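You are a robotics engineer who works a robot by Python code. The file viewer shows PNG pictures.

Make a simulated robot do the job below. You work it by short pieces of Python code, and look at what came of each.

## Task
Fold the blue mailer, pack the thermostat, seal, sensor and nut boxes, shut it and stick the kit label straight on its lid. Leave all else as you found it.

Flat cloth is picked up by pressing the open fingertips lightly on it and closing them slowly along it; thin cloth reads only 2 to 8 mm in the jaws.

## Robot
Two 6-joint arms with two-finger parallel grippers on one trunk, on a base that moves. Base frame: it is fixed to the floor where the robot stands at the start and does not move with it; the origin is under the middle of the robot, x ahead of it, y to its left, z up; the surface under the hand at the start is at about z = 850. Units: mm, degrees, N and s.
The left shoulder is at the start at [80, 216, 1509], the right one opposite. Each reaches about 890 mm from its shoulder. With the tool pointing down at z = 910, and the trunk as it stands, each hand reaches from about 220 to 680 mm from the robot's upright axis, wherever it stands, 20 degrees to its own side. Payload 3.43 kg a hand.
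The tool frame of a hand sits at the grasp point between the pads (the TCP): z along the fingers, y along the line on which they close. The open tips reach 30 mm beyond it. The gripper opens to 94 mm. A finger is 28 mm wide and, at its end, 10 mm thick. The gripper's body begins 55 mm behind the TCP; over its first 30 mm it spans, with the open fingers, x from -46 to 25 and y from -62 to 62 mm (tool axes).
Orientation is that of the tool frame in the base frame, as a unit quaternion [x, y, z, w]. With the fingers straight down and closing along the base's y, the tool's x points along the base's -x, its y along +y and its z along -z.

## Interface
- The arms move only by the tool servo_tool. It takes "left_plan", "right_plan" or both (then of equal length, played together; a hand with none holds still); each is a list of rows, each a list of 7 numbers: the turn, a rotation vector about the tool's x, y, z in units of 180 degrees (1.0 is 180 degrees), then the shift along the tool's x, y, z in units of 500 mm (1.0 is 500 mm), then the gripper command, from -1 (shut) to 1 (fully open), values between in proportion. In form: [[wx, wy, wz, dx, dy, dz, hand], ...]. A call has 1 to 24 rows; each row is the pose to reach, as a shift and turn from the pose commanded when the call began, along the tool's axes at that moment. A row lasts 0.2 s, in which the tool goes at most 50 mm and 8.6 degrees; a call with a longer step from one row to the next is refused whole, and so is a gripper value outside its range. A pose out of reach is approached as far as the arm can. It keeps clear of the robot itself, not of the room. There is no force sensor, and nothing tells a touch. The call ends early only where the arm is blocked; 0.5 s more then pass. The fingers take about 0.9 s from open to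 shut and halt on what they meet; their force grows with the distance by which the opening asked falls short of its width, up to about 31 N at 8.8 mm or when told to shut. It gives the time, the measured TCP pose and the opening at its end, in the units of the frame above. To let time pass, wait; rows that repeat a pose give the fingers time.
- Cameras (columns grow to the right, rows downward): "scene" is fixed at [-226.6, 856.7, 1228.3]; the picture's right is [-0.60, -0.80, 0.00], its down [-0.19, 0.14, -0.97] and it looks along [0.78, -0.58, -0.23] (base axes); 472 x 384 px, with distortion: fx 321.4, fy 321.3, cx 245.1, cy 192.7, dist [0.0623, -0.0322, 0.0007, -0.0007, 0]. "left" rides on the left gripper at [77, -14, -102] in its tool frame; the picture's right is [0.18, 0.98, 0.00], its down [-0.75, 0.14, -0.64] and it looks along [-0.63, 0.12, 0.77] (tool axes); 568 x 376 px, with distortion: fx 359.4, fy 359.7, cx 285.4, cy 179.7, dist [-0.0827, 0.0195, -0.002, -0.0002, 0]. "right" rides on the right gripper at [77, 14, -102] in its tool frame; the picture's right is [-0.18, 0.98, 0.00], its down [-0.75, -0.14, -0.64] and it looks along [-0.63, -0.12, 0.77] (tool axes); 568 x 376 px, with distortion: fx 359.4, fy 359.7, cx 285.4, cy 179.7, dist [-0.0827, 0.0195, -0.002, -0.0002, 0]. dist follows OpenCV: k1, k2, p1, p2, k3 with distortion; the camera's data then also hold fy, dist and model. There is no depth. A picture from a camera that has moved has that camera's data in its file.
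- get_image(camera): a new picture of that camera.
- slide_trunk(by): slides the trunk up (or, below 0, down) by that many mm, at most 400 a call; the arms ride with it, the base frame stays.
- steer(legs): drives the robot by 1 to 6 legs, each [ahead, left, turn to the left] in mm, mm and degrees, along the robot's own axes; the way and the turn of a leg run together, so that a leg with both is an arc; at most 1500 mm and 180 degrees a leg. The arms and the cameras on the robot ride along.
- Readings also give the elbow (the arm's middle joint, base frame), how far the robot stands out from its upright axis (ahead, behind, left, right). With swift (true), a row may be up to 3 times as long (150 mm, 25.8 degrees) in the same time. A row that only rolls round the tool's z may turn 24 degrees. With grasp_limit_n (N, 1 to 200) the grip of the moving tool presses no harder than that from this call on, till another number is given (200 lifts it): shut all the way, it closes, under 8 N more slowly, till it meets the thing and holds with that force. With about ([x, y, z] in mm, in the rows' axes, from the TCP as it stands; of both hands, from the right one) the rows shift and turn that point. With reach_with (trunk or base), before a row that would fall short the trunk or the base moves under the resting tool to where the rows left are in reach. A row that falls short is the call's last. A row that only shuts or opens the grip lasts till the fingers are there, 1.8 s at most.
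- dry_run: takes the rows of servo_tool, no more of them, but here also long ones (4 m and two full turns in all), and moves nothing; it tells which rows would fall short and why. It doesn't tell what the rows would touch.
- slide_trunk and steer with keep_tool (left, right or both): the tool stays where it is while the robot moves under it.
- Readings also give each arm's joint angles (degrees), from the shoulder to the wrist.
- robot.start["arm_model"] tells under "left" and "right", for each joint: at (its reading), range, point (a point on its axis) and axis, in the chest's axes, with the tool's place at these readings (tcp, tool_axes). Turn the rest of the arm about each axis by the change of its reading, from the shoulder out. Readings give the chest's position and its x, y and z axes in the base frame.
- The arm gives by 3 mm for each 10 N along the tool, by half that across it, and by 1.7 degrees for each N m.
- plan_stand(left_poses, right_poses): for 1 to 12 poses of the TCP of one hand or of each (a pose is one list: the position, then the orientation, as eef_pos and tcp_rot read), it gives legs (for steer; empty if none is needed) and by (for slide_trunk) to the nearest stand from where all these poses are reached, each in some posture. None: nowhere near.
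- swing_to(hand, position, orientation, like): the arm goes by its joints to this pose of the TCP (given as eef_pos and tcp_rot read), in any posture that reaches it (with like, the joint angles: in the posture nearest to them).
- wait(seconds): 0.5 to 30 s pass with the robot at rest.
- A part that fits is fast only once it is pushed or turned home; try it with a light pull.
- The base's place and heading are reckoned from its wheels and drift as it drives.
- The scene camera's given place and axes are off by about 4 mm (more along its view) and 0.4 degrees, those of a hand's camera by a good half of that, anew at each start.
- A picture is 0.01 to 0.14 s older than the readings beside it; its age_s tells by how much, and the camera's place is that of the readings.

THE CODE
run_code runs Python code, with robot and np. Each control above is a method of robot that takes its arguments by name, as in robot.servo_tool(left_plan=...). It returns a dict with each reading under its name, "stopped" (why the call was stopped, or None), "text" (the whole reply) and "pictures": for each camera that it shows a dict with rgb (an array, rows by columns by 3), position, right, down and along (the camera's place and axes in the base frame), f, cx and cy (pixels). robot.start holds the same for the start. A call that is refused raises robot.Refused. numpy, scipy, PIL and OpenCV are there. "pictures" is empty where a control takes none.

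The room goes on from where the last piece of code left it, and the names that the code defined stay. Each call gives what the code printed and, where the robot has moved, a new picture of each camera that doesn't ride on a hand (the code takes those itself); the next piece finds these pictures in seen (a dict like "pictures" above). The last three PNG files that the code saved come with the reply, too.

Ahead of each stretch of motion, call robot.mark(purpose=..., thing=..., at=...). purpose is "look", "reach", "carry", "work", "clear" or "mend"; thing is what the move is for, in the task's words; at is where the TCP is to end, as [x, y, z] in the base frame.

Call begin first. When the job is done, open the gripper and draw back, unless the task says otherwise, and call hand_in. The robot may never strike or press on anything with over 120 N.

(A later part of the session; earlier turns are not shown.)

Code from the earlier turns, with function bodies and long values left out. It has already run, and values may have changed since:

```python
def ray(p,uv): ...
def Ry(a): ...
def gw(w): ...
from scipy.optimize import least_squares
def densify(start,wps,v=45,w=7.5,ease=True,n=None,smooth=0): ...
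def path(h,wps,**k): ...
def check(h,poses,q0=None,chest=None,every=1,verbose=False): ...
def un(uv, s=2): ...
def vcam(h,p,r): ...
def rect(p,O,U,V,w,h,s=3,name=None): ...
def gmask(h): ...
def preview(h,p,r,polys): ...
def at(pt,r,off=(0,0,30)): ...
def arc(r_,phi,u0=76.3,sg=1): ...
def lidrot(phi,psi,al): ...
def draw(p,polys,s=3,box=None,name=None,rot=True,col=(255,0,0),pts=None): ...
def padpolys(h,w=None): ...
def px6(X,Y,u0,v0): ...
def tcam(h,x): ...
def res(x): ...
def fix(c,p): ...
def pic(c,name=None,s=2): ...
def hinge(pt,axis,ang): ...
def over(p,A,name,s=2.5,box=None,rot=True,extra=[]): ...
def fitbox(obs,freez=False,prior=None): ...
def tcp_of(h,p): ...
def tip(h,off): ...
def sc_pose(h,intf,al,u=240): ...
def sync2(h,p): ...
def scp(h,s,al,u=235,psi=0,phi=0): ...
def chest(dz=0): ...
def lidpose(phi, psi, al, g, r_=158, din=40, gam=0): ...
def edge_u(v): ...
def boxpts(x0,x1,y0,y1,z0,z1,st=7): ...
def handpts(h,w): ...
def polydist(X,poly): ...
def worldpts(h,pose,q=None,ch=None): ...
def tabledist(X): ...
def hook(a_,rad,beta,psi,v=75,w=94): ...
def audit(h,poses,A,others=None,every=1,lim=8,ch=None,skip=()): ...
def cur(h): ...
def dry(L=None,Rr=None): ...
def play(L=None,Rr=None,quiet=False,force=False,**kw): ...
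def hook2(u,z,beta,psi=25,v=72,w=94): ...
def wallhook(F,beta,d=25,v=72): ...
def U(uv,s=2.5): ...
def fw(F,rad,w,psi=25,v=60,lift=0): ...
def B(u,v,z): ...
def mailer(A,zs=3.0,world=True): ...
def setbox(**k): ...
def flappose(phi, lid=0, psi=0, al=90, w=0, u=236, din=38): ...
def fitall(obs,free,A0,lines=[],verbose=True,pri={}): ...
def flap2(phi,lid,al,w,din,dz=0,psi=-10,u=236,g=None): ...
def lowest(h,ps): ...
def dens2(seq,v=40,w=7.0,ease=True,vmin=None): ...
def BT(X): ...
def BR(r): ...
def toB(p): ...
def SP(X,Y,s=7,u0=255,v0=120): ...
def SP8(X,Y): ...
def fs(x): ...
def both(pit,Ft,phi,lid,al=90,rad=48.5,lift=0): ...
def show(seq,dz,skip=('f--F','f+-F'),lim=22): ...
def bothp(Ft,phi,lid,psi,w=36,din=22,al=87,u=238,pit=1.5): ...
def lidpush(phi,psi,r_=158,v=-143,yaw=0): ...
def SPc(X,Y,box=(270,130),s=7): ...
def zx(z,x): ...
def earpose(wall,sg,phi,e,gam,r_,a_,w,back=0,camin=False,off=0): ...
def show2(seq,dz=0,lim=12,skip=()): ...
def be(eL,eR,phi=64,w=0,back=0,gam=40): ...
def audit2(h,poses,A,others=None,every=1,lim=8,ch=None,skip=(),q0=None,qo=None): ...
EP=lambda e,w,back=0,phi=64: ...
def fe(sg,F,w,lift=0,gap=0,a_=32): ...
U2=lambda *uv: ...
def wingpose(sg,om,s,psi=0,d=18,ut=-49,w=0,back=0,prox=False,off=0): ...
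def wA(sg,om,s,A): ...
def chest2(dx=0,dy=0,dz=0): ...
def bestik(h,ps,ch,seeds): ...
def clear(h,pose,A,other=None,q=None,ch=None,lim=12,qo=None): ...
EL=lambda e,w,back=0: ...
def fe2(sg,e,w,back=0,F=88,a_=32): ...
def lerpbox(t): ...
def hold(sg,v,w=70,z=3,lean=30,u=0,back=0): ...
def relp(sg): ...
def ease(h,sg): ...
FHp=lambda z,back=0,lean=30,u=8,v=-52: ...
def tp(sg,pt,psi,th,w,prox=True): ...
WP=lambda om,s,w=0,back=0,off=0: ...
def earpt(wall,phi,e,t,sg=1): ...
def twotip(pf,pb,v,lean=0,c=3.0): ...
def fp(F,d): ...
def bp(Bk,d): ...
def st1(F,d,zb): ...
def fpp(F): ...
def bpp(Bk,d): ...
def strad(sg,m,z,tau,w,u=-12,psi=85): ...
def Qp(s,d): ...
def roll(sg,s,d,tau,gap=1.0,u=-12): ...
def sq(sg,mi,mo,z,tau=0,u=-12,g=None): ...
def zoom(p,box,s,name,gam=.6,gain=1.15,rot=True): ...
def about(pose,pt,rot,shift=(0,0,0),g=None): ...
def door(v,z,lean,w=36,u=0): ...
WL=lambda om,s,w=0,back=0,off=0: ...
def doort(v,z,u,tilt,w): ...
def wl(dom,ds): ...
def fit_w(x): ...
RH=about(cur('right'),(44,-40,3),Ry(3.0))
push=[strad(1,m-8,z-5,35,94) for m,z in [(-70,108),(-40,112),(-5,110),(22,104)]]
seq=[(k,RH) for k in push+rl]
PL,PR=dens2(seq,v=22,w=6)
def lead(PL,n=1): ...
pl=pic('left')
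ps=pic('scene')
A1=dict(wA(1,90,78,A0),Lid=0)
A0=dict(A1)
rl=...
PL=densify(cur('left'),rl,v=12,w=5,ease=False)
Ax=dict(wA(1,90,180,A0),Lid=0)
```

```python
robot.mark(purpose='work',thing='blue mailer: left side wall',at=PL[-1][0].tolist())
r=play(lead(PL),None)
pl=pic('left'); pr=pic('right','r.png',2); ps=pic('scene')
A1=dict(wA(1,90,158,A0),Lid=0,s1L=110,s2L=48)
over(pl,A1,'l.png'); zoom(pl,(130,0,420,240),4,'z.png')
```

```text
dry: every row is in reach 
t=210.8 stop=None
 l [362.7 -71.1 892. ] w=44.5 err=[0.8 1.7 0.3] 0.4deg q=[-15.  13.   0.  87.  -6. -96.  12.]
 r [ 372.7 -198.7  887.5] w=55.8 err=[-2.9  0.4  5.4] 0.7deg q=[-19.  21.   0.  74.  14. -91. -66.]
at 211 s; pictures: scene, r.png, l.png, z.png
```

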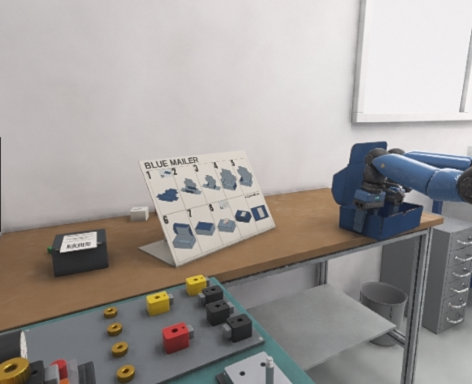

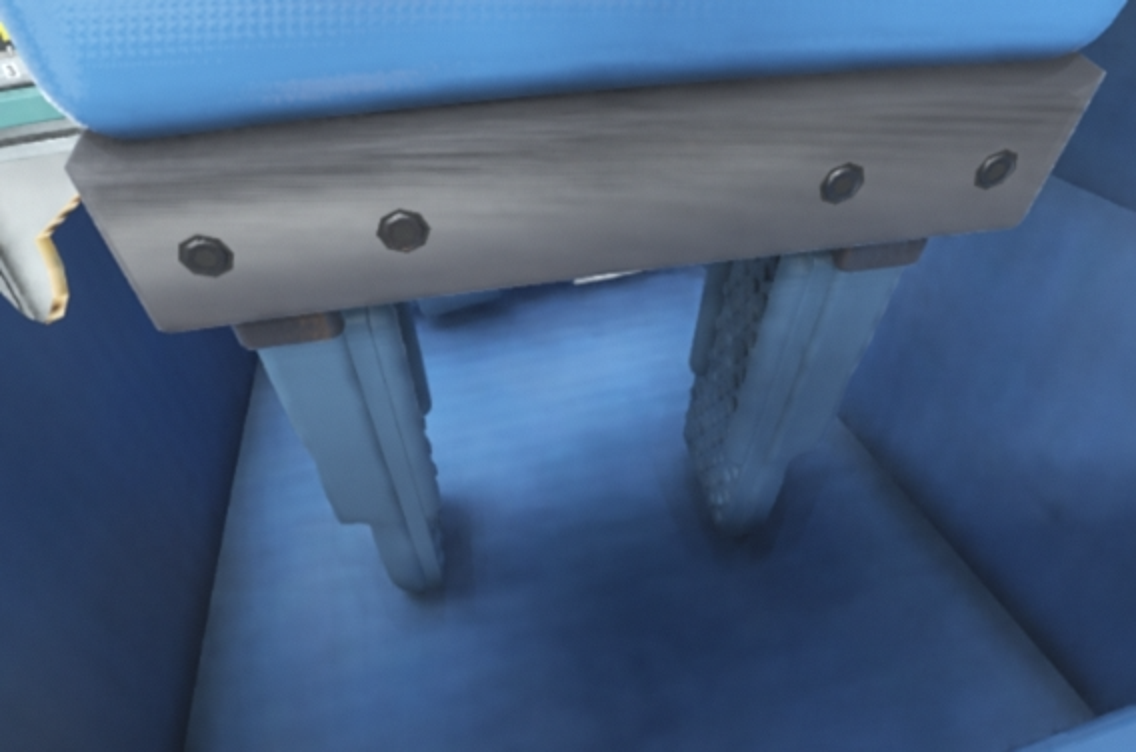

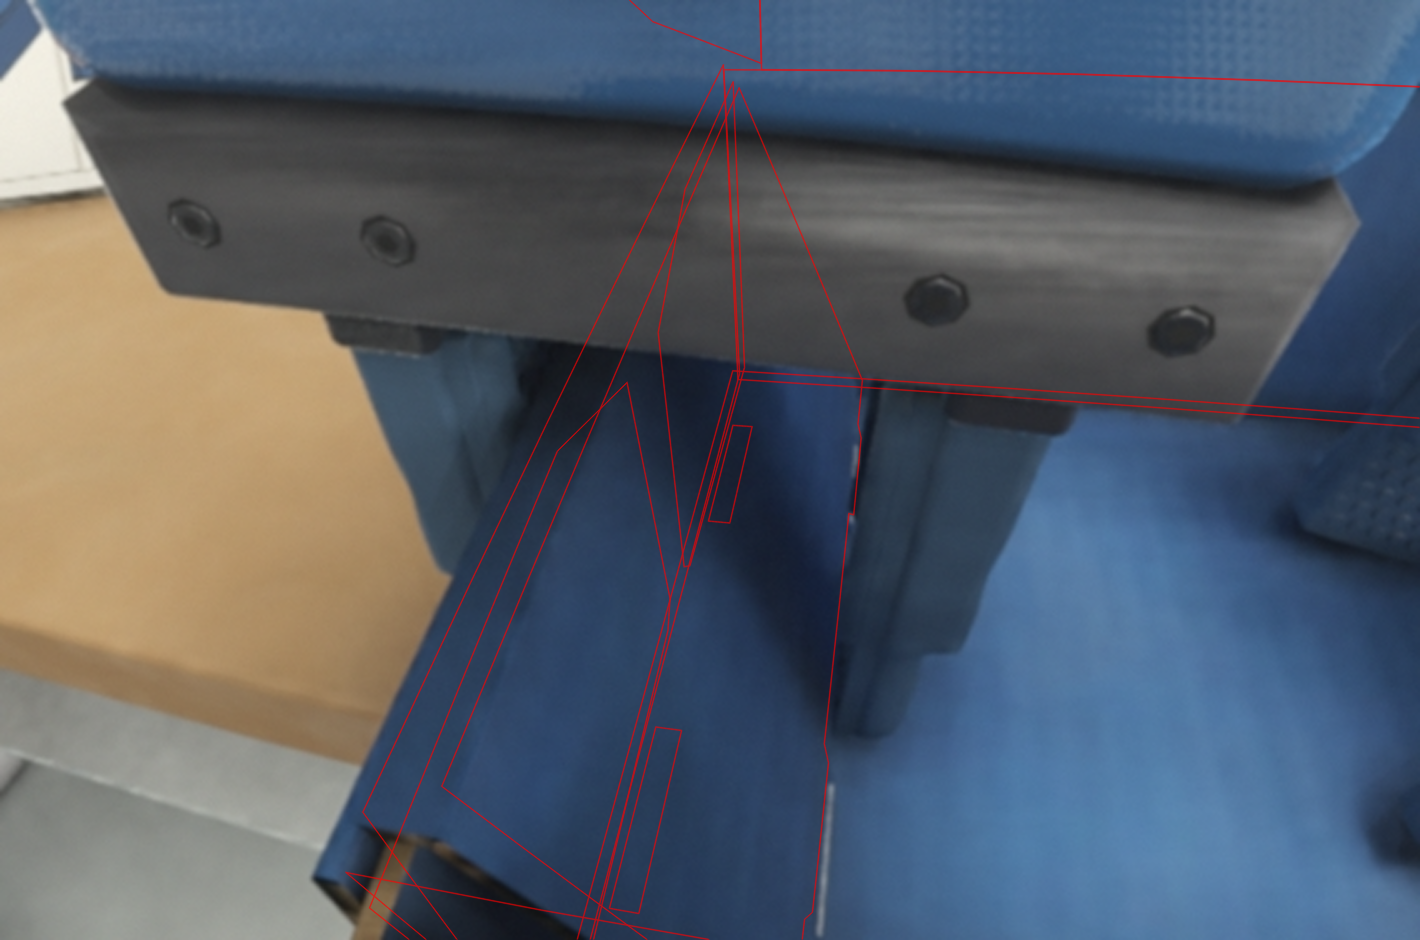

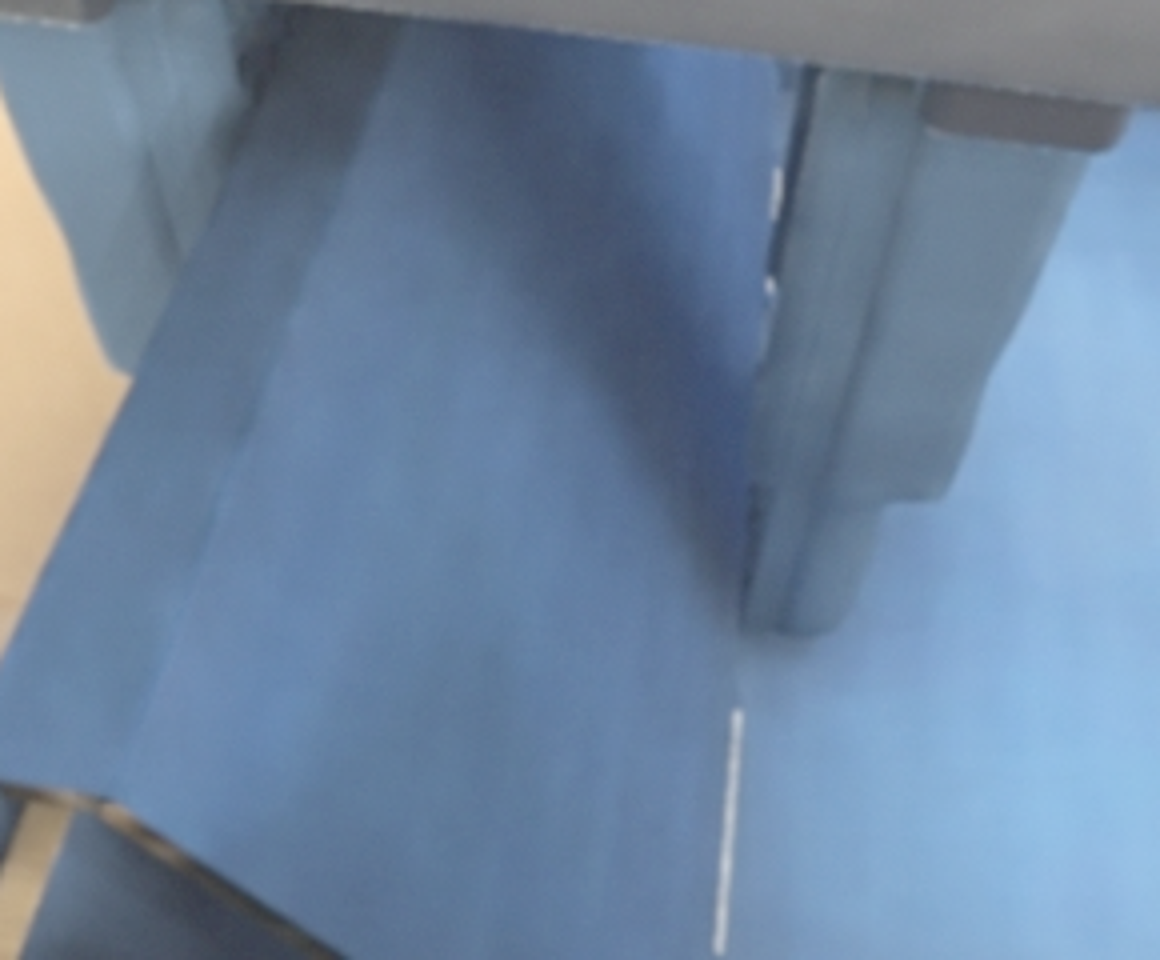

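```python
A0=dict(A1)
PL=[sq(1,28,-9.5,10.5,-6),sq(1,21,-9,11.5,-6),sq(1,15,-8,12.5,-6),sq(1,11,-7,12.5,-6),sq(1,9,-6,12,-5.5,g=gw(9)),sq(1,9,-6,11.5,-5,g=gw(9)),sq(1,9,-6,11,-5,g=gw(9))]
robot.mark(purpose='work',thing='blue mailer: left side wall',at=PL[-1][0].tolist())
r=play(lead(PL),None)
pl=pic('left'); pr=pic('right','r.png',2); ps=pic('scene')
A1=dict(wA(1,90,180,A0),Lid=0)
over(pl,A1,'l.png'); zoom(pl,(200,0,420,240),5,'z.png',gam=.5)
```

```text
dry: every row is in reach 
t=212.5 stop=None
 l [364.3 -61.8 895.1] w=15.2 err=[ 1.9 -0.5  3.7] 1.2deg q=[-13.  13.   0.  88.  -5. -96.  10.]
 r [ 374.2 -200.5  886. ] w=56.5 err=[-1.4 -1.4  3.9] 0.9deg q=[-19.  21.   0.  74.  14. -91. -66.]
at 213 s; pictures: scene, r.png, l.png, z.png
```

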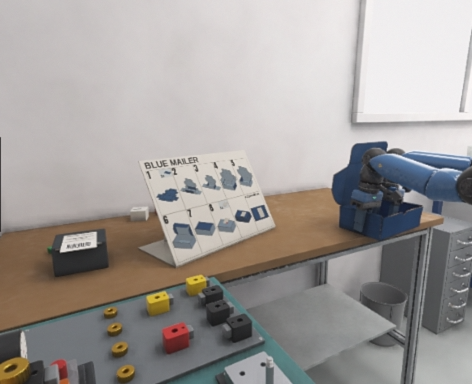

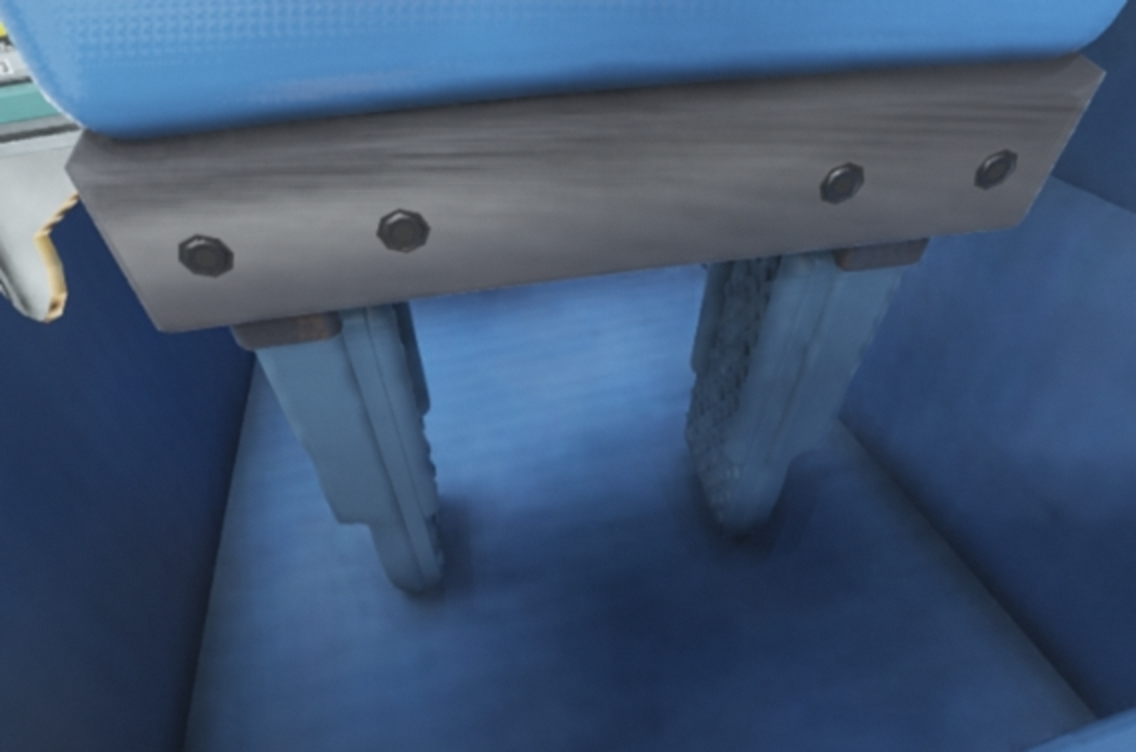

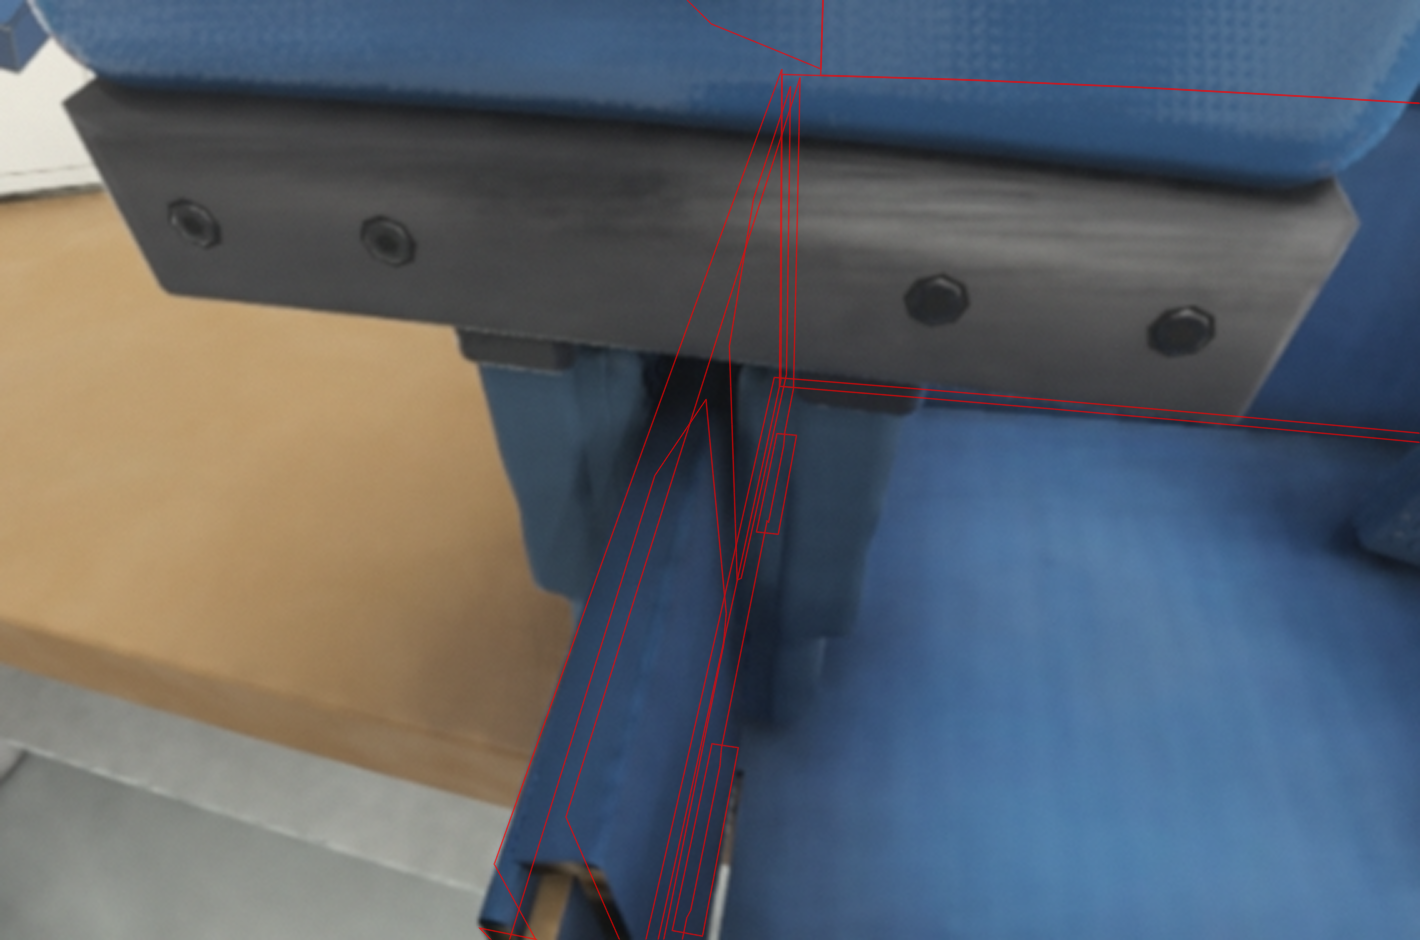

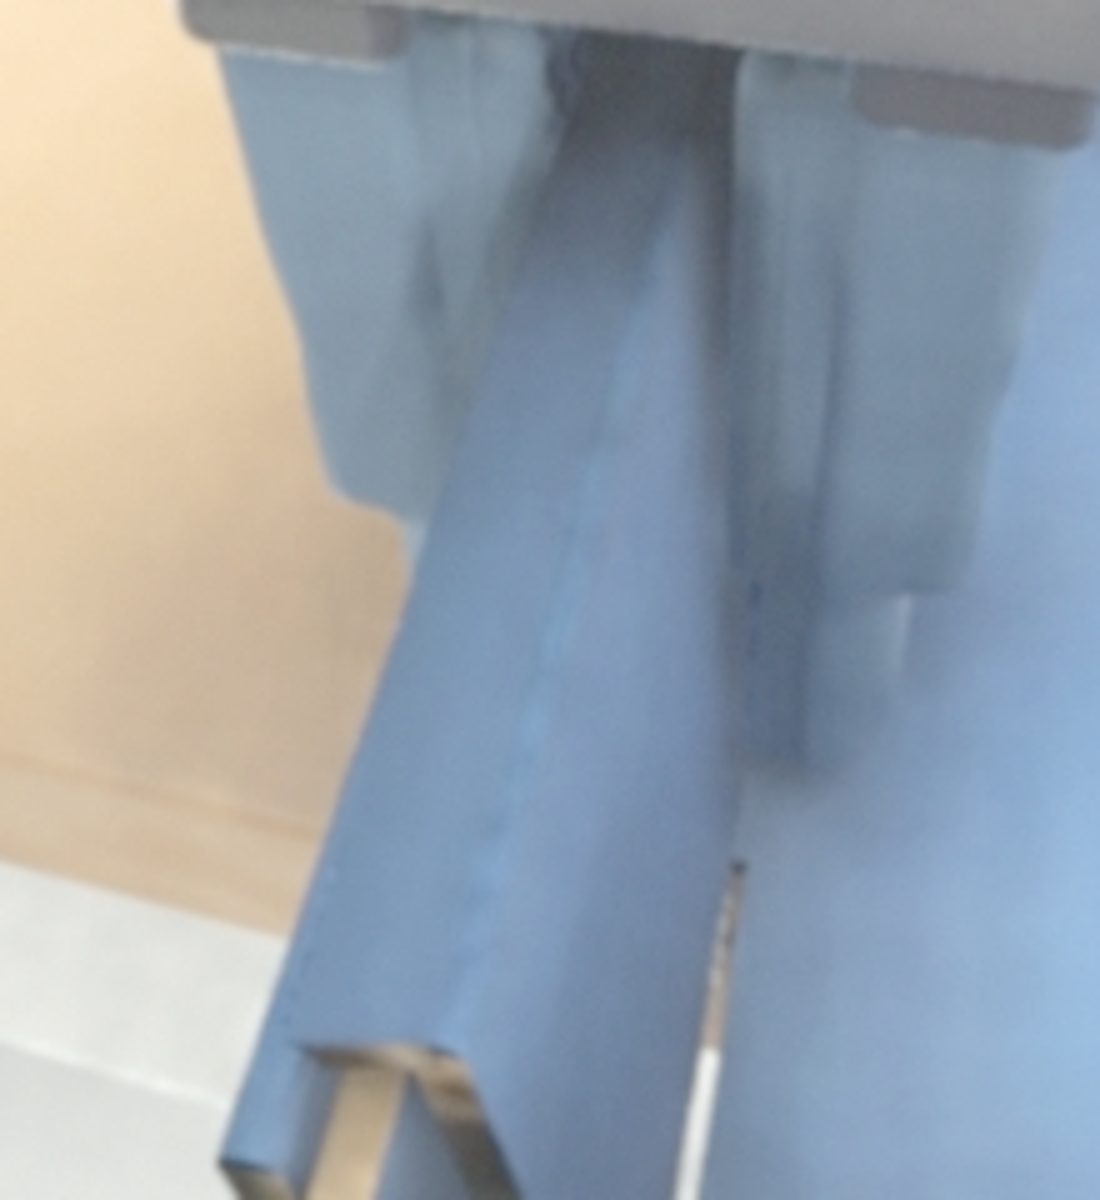

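```python
A0=dict(A1)
PL=[sq(1,10,-3,12,-2.5,g=gw(11)),sq(1,10,-2,12,-0.5,g=gw(11.5)),sq(1,10,-2,12,-0.5,g=gw(30)),sq(1,19,-11,12,0),sq(1,19,-11,14,0),sq(1,19,-11,40,0),sq(1,19,-11,70,0),sq(1,21,-9,88,0),sq(1,34,4,91,0)]
robot.mark(purpose='work',thing='blue mailer: left side wall',at=PL[-1][0].tolist())
r=play(PL,None)
pl=pic('left'); pr=pic('right','r.png',2); ps=pic('scene')
over(pl,A0,'l.png'); zoom(pl,(200,0,420,240),5,'z.png',gam=.5)
```

```text
dry: every row is in reach 
t=215.6 stop=None
 l [361.5 -75.5 970.1] w=30.0 err=[-0.2  0.6 -0.8] 0.4deg q=[ -13.   14.    0.  100.   -1. -109.   11.]
 r [ 374.1 -199.6  886.9] w=56.3 err=[-1.5 -0.5  4.8] 0.7deg q=[-19.  21.   0.  74.  14. -91. -66.]
at 216 s; pictures: scene, r.png, l.png, z.png
```

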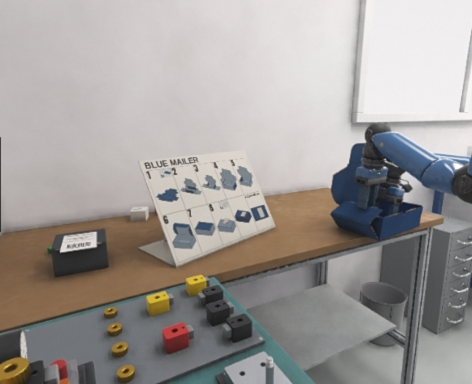

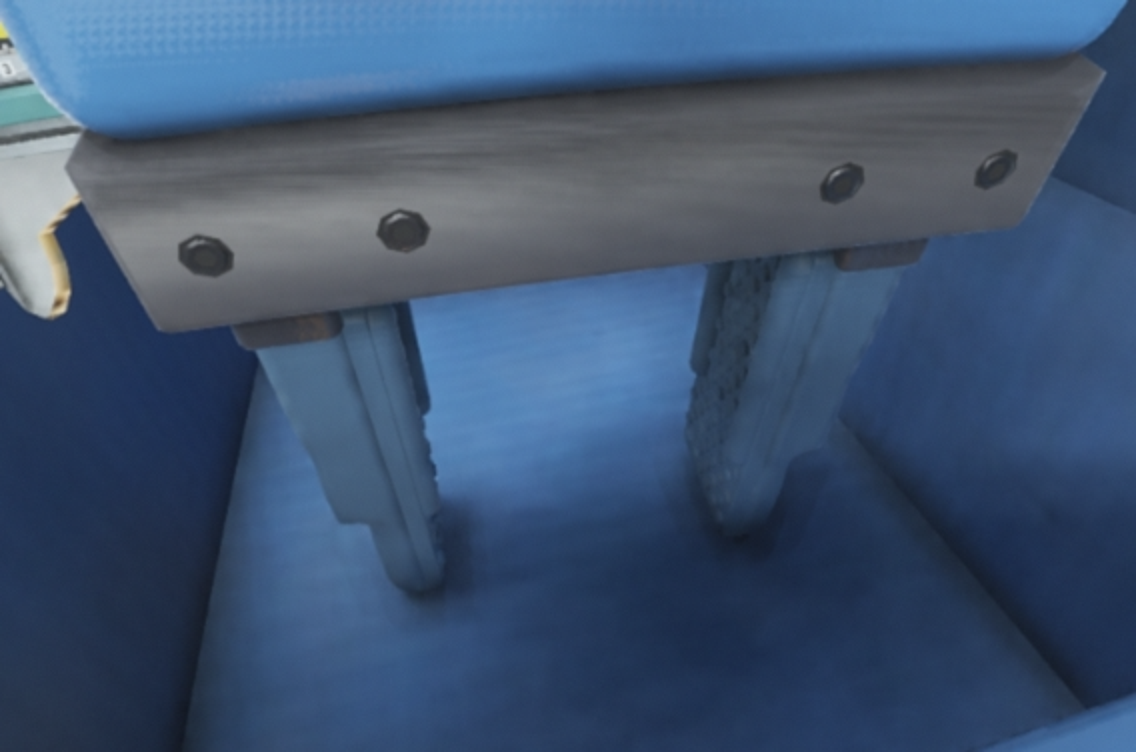

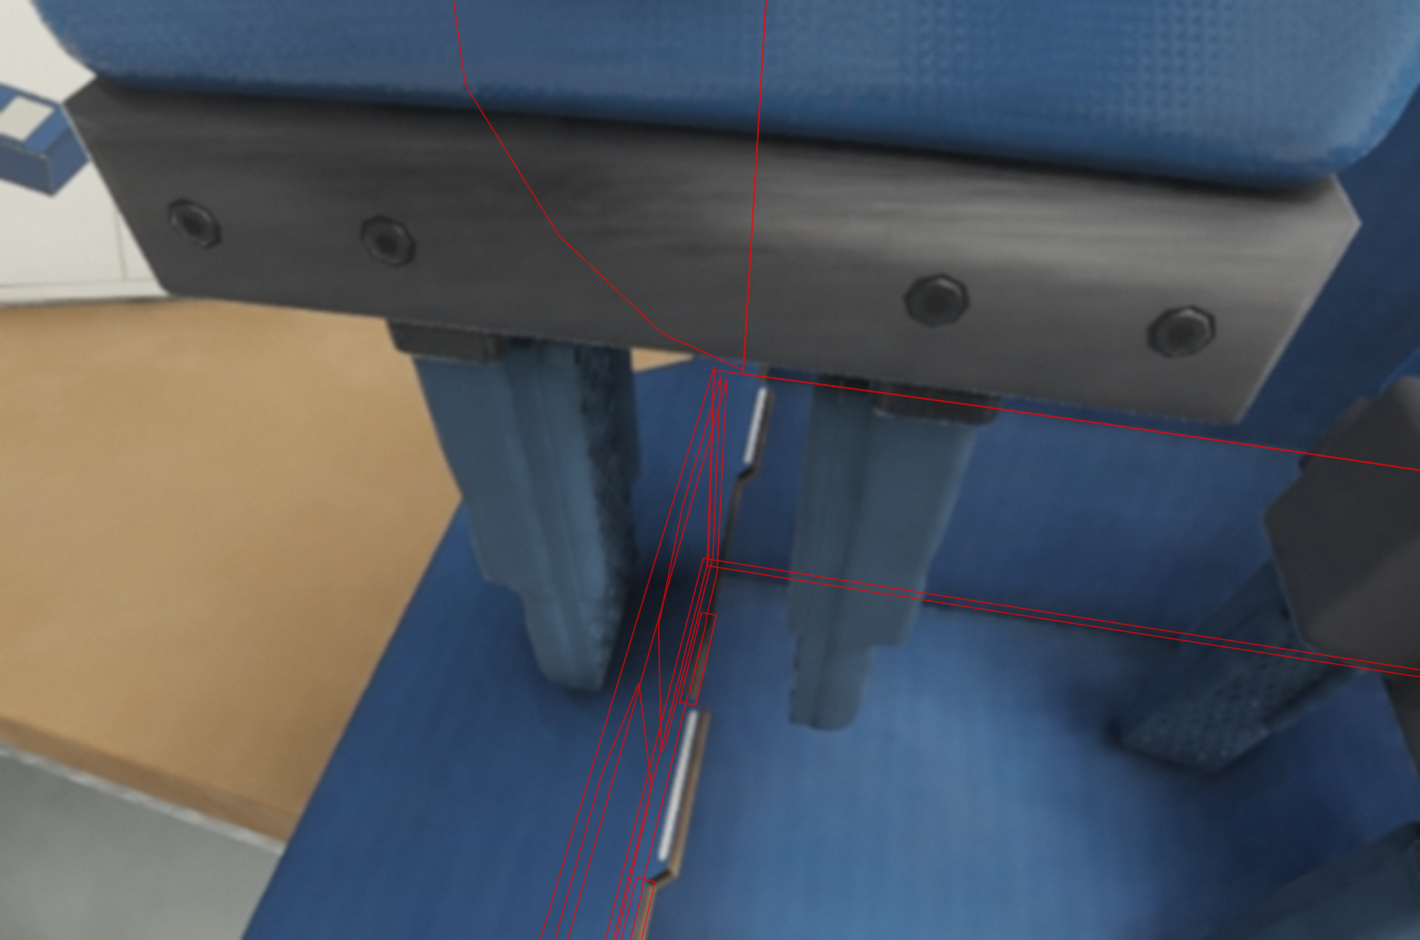

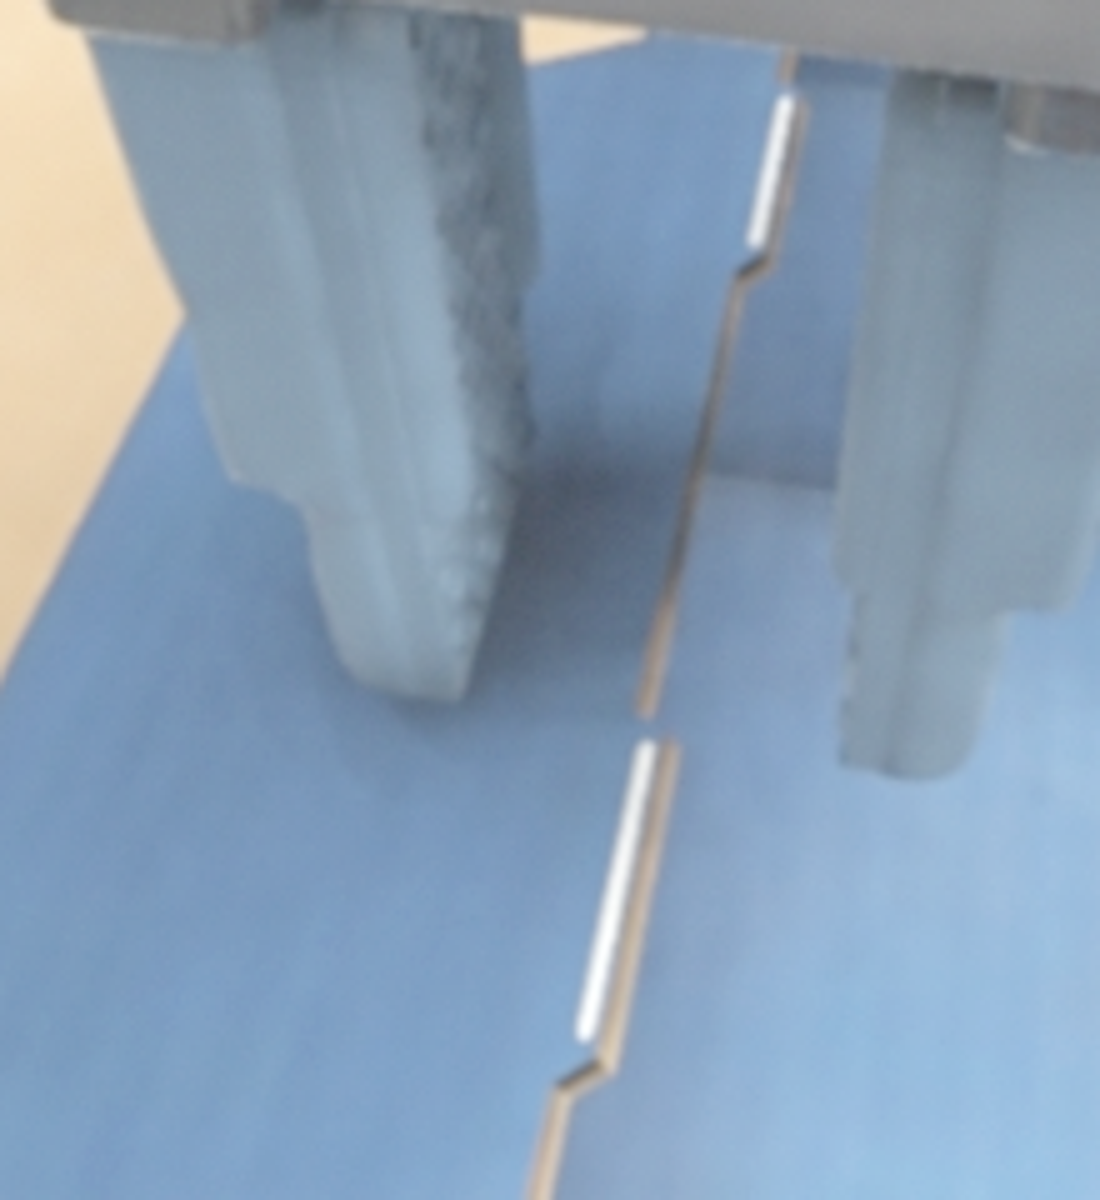

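```python
zoom(ps,(310,130,450,250),8,'s.png',rot=False)
def fit_w(x):
    A=wA(1,x[0],x[1],A0); A['s1L']=x[1]*.6; A['s2L']=x[1]*.4; M=mailer(A,zs=0)
    out=[]
    for uv,k,i,j in [((245,935),'oL',2,3),((460,505),'oL',2,3),((738,485),'iL',2,11),((692,700),'iL',2,11),((640,935),'iL',2,11)]:
        d=ray(pl,U(uv))[0]; n=np.cross(M[k][i]-pl['position'],M[k][j]-pl['position']); out.append(360*d@n/np.linalg.norm(n))
    return out
s=least_squares(fit_w,[45,100]); print(s.x,s.fun)
A1=wA(1,s.x[0],s.x[1],A0); A1['s1L']=s.x[1]*.6; A1['s2L']=s.x[1]*.4
over(pl,A1,'l.png')
draw(ps,list(mailer(A1).values()),8,(310,130,450,250),'s2.png',rot=False)
print(np.round(mailer(A1,world=False)['iL'][[0,2]]), np.round(tip('left',(0,15,30))), np.round(tip('left',(0,-15,30))))
```

```text
[ 44.1 117.2] [-0.9  1.1  1.6 -0.  -1.1]
[[-73. 167.  59.]
 [ 70.  99.  82.]] [-12. 113.  90.] [-12.  83.  90.]
at 216 s; pictures: s.png, l.png, s2.png
```

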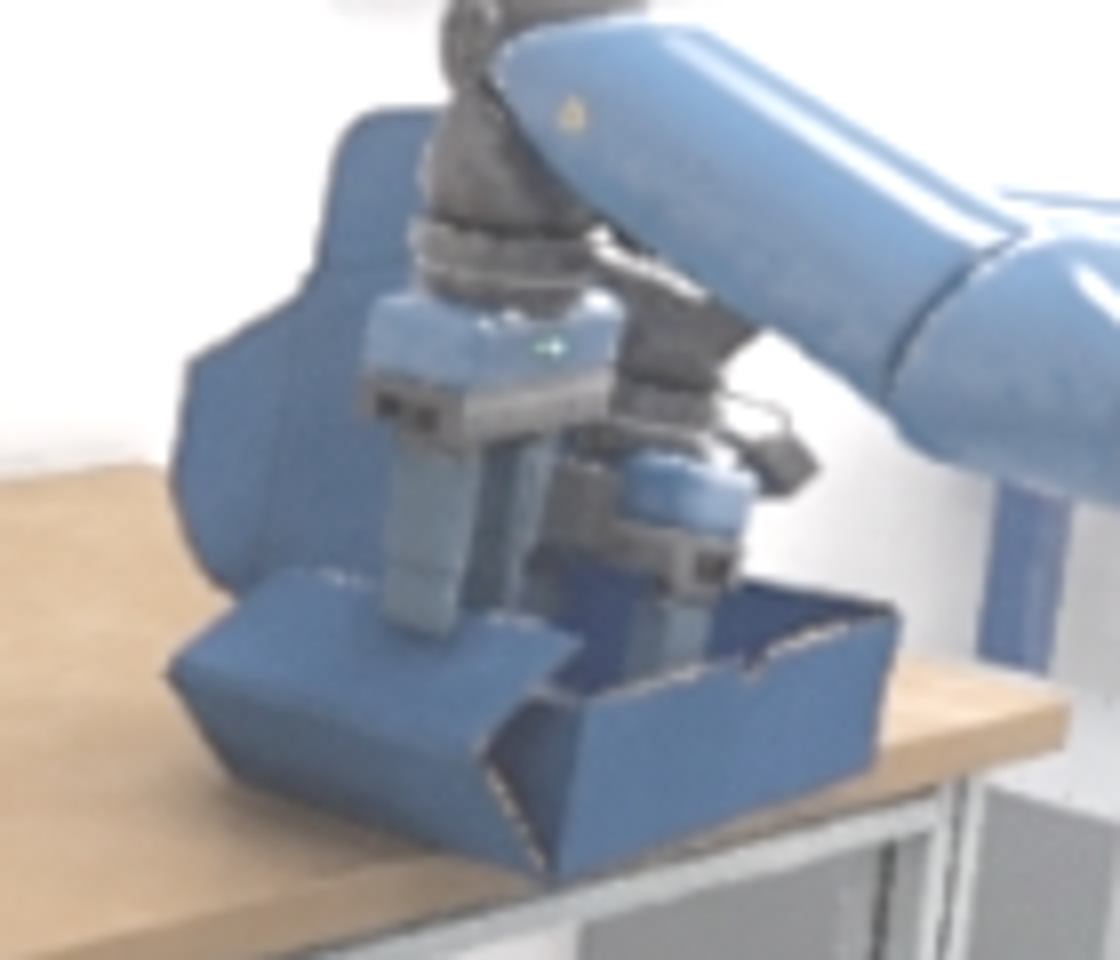

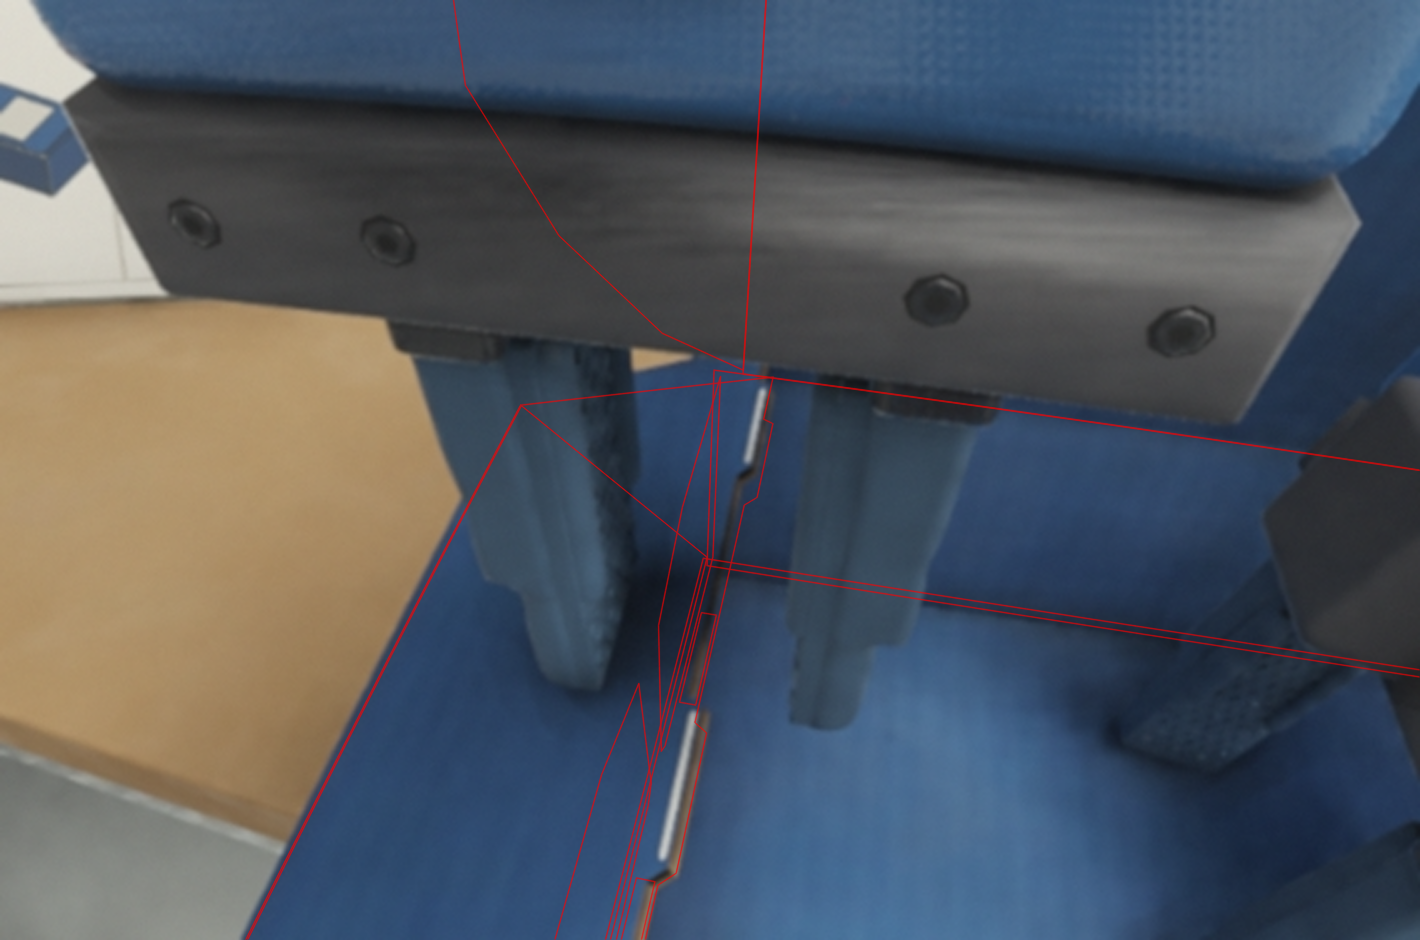

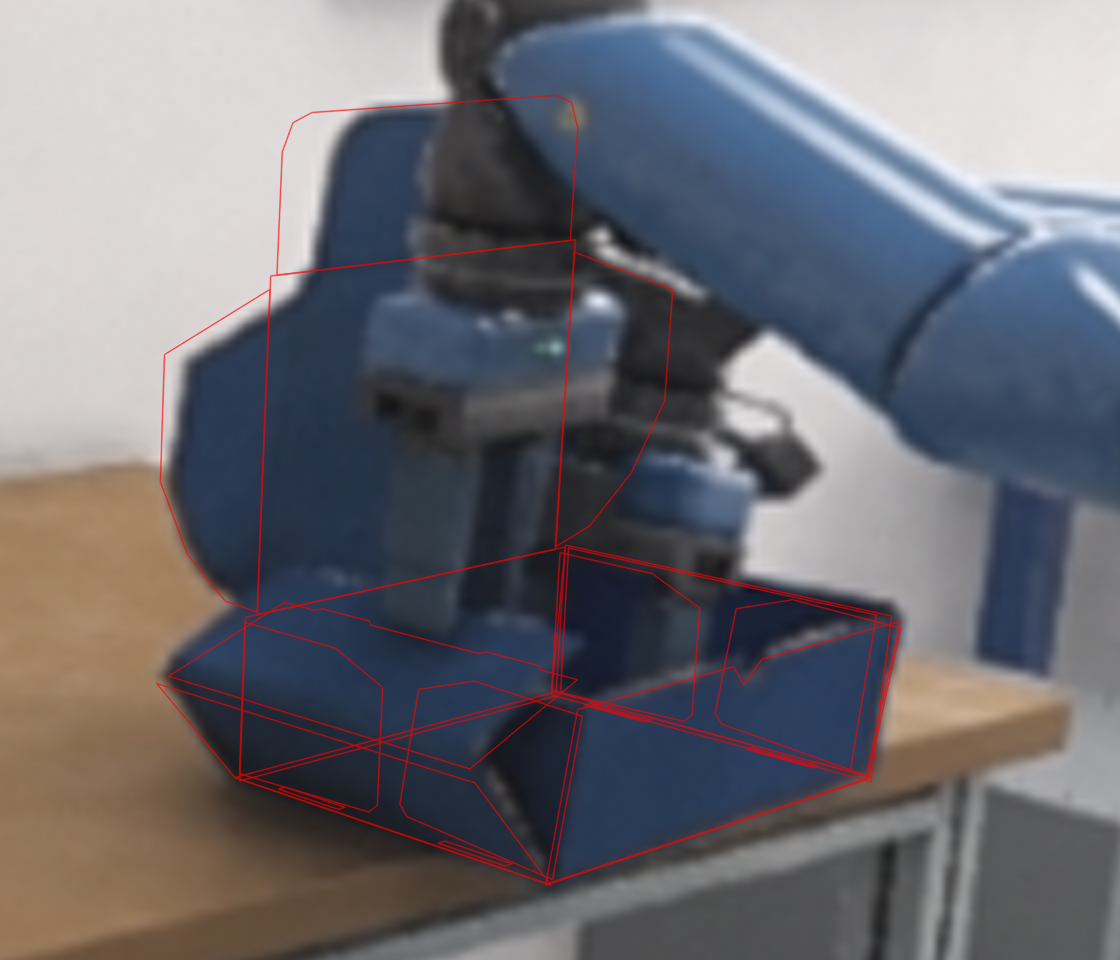

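```python
def two(o,i,sg=1,u=-12):
    o=np.array(o,float); i=np.array(i,float); d=i-o
    return strad(sg,i[0],i[1],np.degrees(np.arctan2(d[1],d[0])),min(94,np.linalg.norm(d)),u)
ks=[two((-15,101),(35,106)),two((-45,94),(30,112)),two((-67,74),(17,114)),two((-66,52),(11,106))]
PL=densify(cur('left'),ks,v=20,w=6,ease=False)
for k in PL: print(np.round(toB(k[0])),round((k[2]+1)*47))
A0=dict(wA(1,46,95,A0),Lid=8)
audit2('left',PL,A0,others=cur('right'))
robot.mark(purpose='mend',thing='blue mailer: left side wall',at=PL[-1][0].tolist())
r=play(lead(PL),None)
pl=pic('left'); ps=pic('scene')
over(pl,A0,'l.png'); draw(ps,list(mailer(A0).values()),8,(310,130,450,250),'s2.png',rot=False);
```

```text
[-15. 109. 133.] 51
[-15. 125. 132.] 71
[-15. 138. 128.] 82
[-15. 150. 123.] 90
[-15. 156. 114.] 93
[-15. 161. 103.] 94
   l 0 [-15. 109. 133.]  ['f+-iL 6']
   l 5 [-15. 161. 103.]  ['f--iL 3']
left 6 rows, ik 0.0 min [  -9.   13.    0.   91.    6. -110.   -2.] max [  11.   14.    0.  102.   36. -104.    9.] step 7.0 end [  11.   13.    0.   91.   36. -104.   -2.]
dry: every row is in reach 
t=217.2 stop=None
 l [364.8 -11.6 954.3] w=93.4 err=[-0.   0.9  0.8] 0.4deg q=[  11.   13.    0.   91.   37. -104.   -2.]
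 r [ 374.2 -199.5  886.8] w=56.3 err=[-1.4 -0.4  4.7] 0.7deg q=[-19.  21.   0.  74.  14. -91. -66.]
at 217 s; pictures: scene, l.png, s2.png
```

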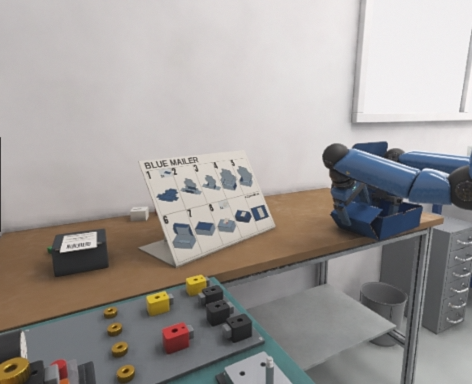

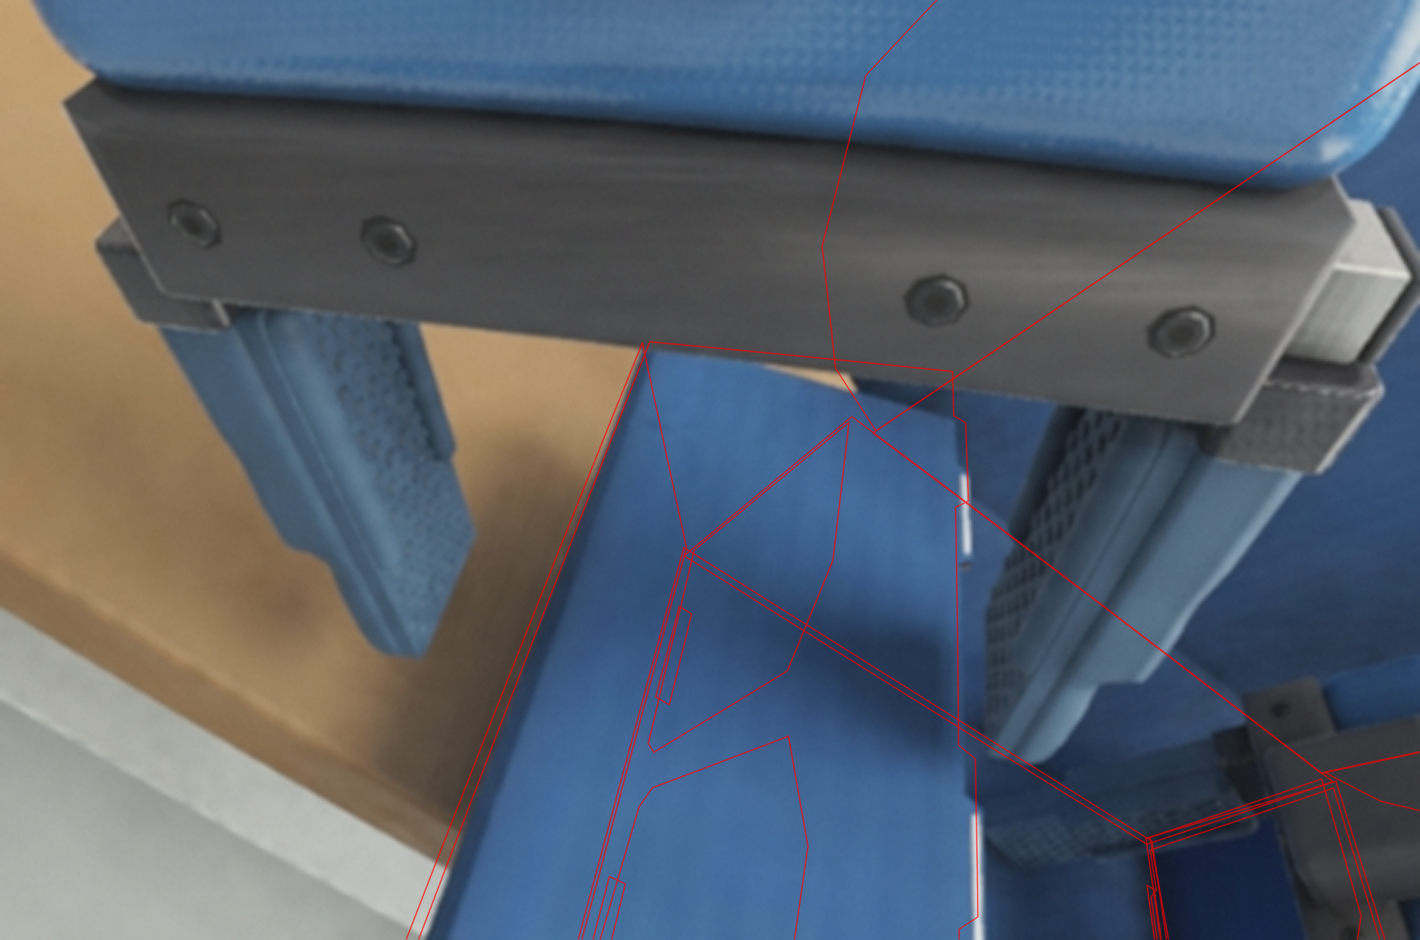

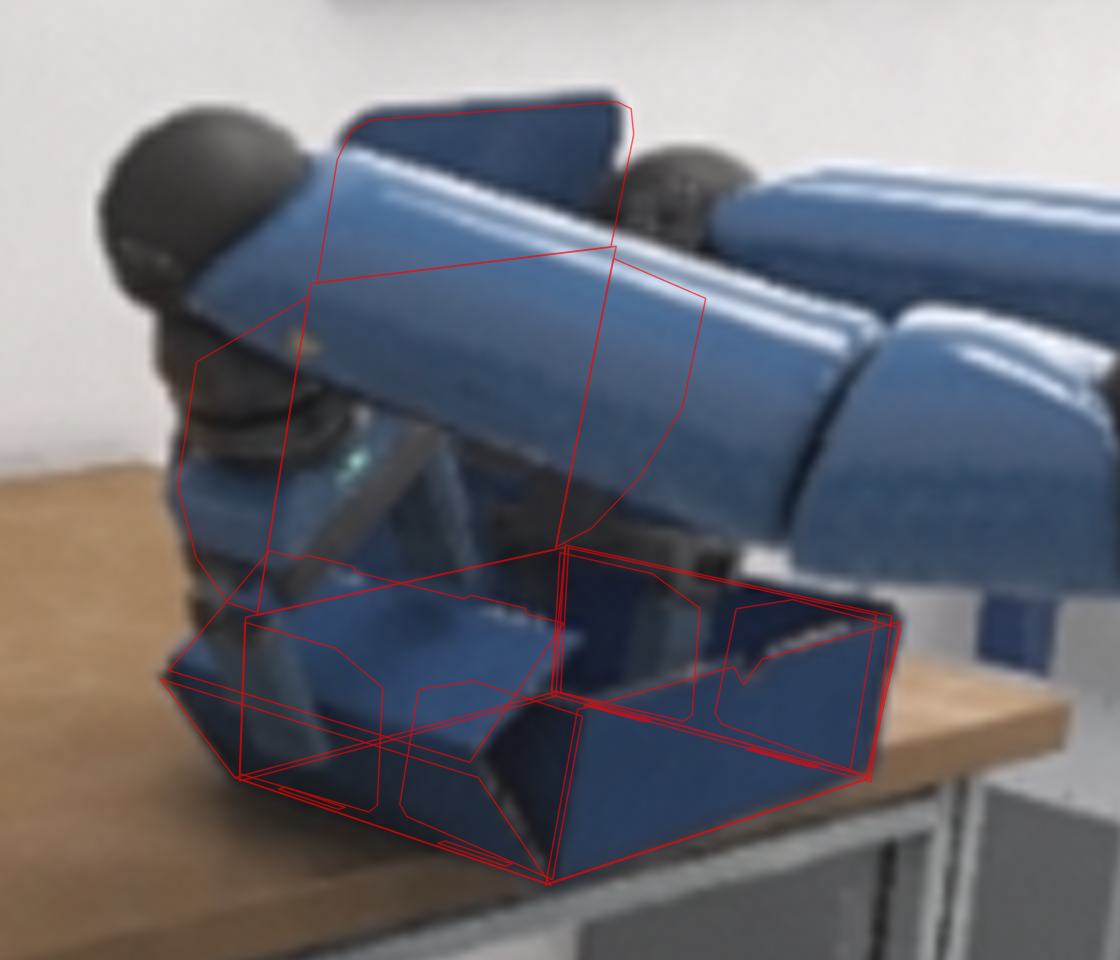

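```python
ks=[two((-45,53),(32,107)),two((-24,56),(50,106)),two((-8,56),(56,96)),roll(1,100,47,25,2.0),roll(1,112,47,20,2.0),roll(1,123,47,14,2.0),roll(1,133,47,9,2.0),roll(1,142,52,4,3.5),sq(1,42,-7,17,-2),sq(1,35,-9,11,-5)]
PL=densify(cur('left'),ks,v=16,w=5.5,ease=False)
PL+=[sq(1,27,-9.5,11.5,-6),sq(1,20,-9,12.5,-6),sq(1,14,-8,13.5,-6),sq(1,10,-6,14,-5,g=gw(10)),sq(1,9.5,-4,14,-4,g=-1),sq(1,9.5,-4,14,-3,g=-1),sq(1,10,-3.5,14,-2.5,g=-1)]
for k in PL: print(np.round(toB(k[0])),round((k[2]+1)*47))
robot.mark(purpose='mend',thing='blue mailer: left side wall',at=PL[-1][0].tolist())
r=play(lead(PL),None)
pl=pic('left'); ps=pic('scene')
A0=dict(wA(1,90,180,A0),Lid=8)
over(pl,A0,'l.png'); zoom(pl,(200,0,420,240),5,'z.png',gam=.5)
print(r['text'])
```

```text
[-15. 146. 104.] 94
[-15. 131. 105.] 92
[-15. 117. 105.] 86
[-15. 107.  97.] 72
[-15. 104.  87.] 63
[-15. 102.  81.] 58
[-15. 102.  77.] 53
[-15. 101.  73.] 47
[-15. 101.  67.] 45
[-15.  98.  54.] 48
[-15. 100.  43.] 44
[-15. 104.  43.] 36
[-15. 107.  44.] 29
[-15. 110.  44.] 22
[-15. 111.  44.] 10
[-15. 111.  44.] 0
[-15. 112.  44.] 0
[-15. 111.  44.] 0
dry: every row is in reach 
t=221.0 stop=None
 l [363.  -63.2 898.4] w=13.1 err=[ 0.6 -1.5  4.2] 1.3deg q=[-12.  12.   0.  89.  -2. -96.  10.]
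 r [ 373.5 -200.8  886.1] w=56.4 err=[-2.1 -1.7  4. ] 0.7deg q=[-19.  21.   0.  74.  14. -91. -66.]
time: 221.0
left_eef_pos: [363.0, -63.2, 898.4]
left_tcp_rot: [0.019, 0.999, 0.012, 0.046]
left_gripper_width: 13.1
left_joint angles: [-11.9, 11.9, 0.0, 89.4, -2.3, -96.3, 9.9]
left_elbow: [36.1, 5.1, 1077.0]
right_eef_pos: [373.5, -200.8, 886.1]
right_tcp_rot: [-0.671, 0.731, 0.097, 0.076]
right_gripper_width: 56.4
right_joint angles: [-19.2, 20.9, 0.0, 73.5, 13.8, -90.9, -65.8]
right_elbow: [75.8, -354.3, 1099.2]
left joints allow a turn about the tool's z of: [180.0, -160.0]
trunk travel left (down, up): [-754.0, 86.0]
robot x, y, heading: [-158.8, -188.4, -0.8]
stands out: [585.0, 345.0, 339.0, 337.0]
chest position: [-158.4, -189.1, 1422.4]
chest axes: [[1.0, -0.0098, 0.001], [0.0098, 1.0, 0.0003], [-0.001, -0.0003, 1.0]]
at 221 s; pictures: scene, l.png, z.png
```

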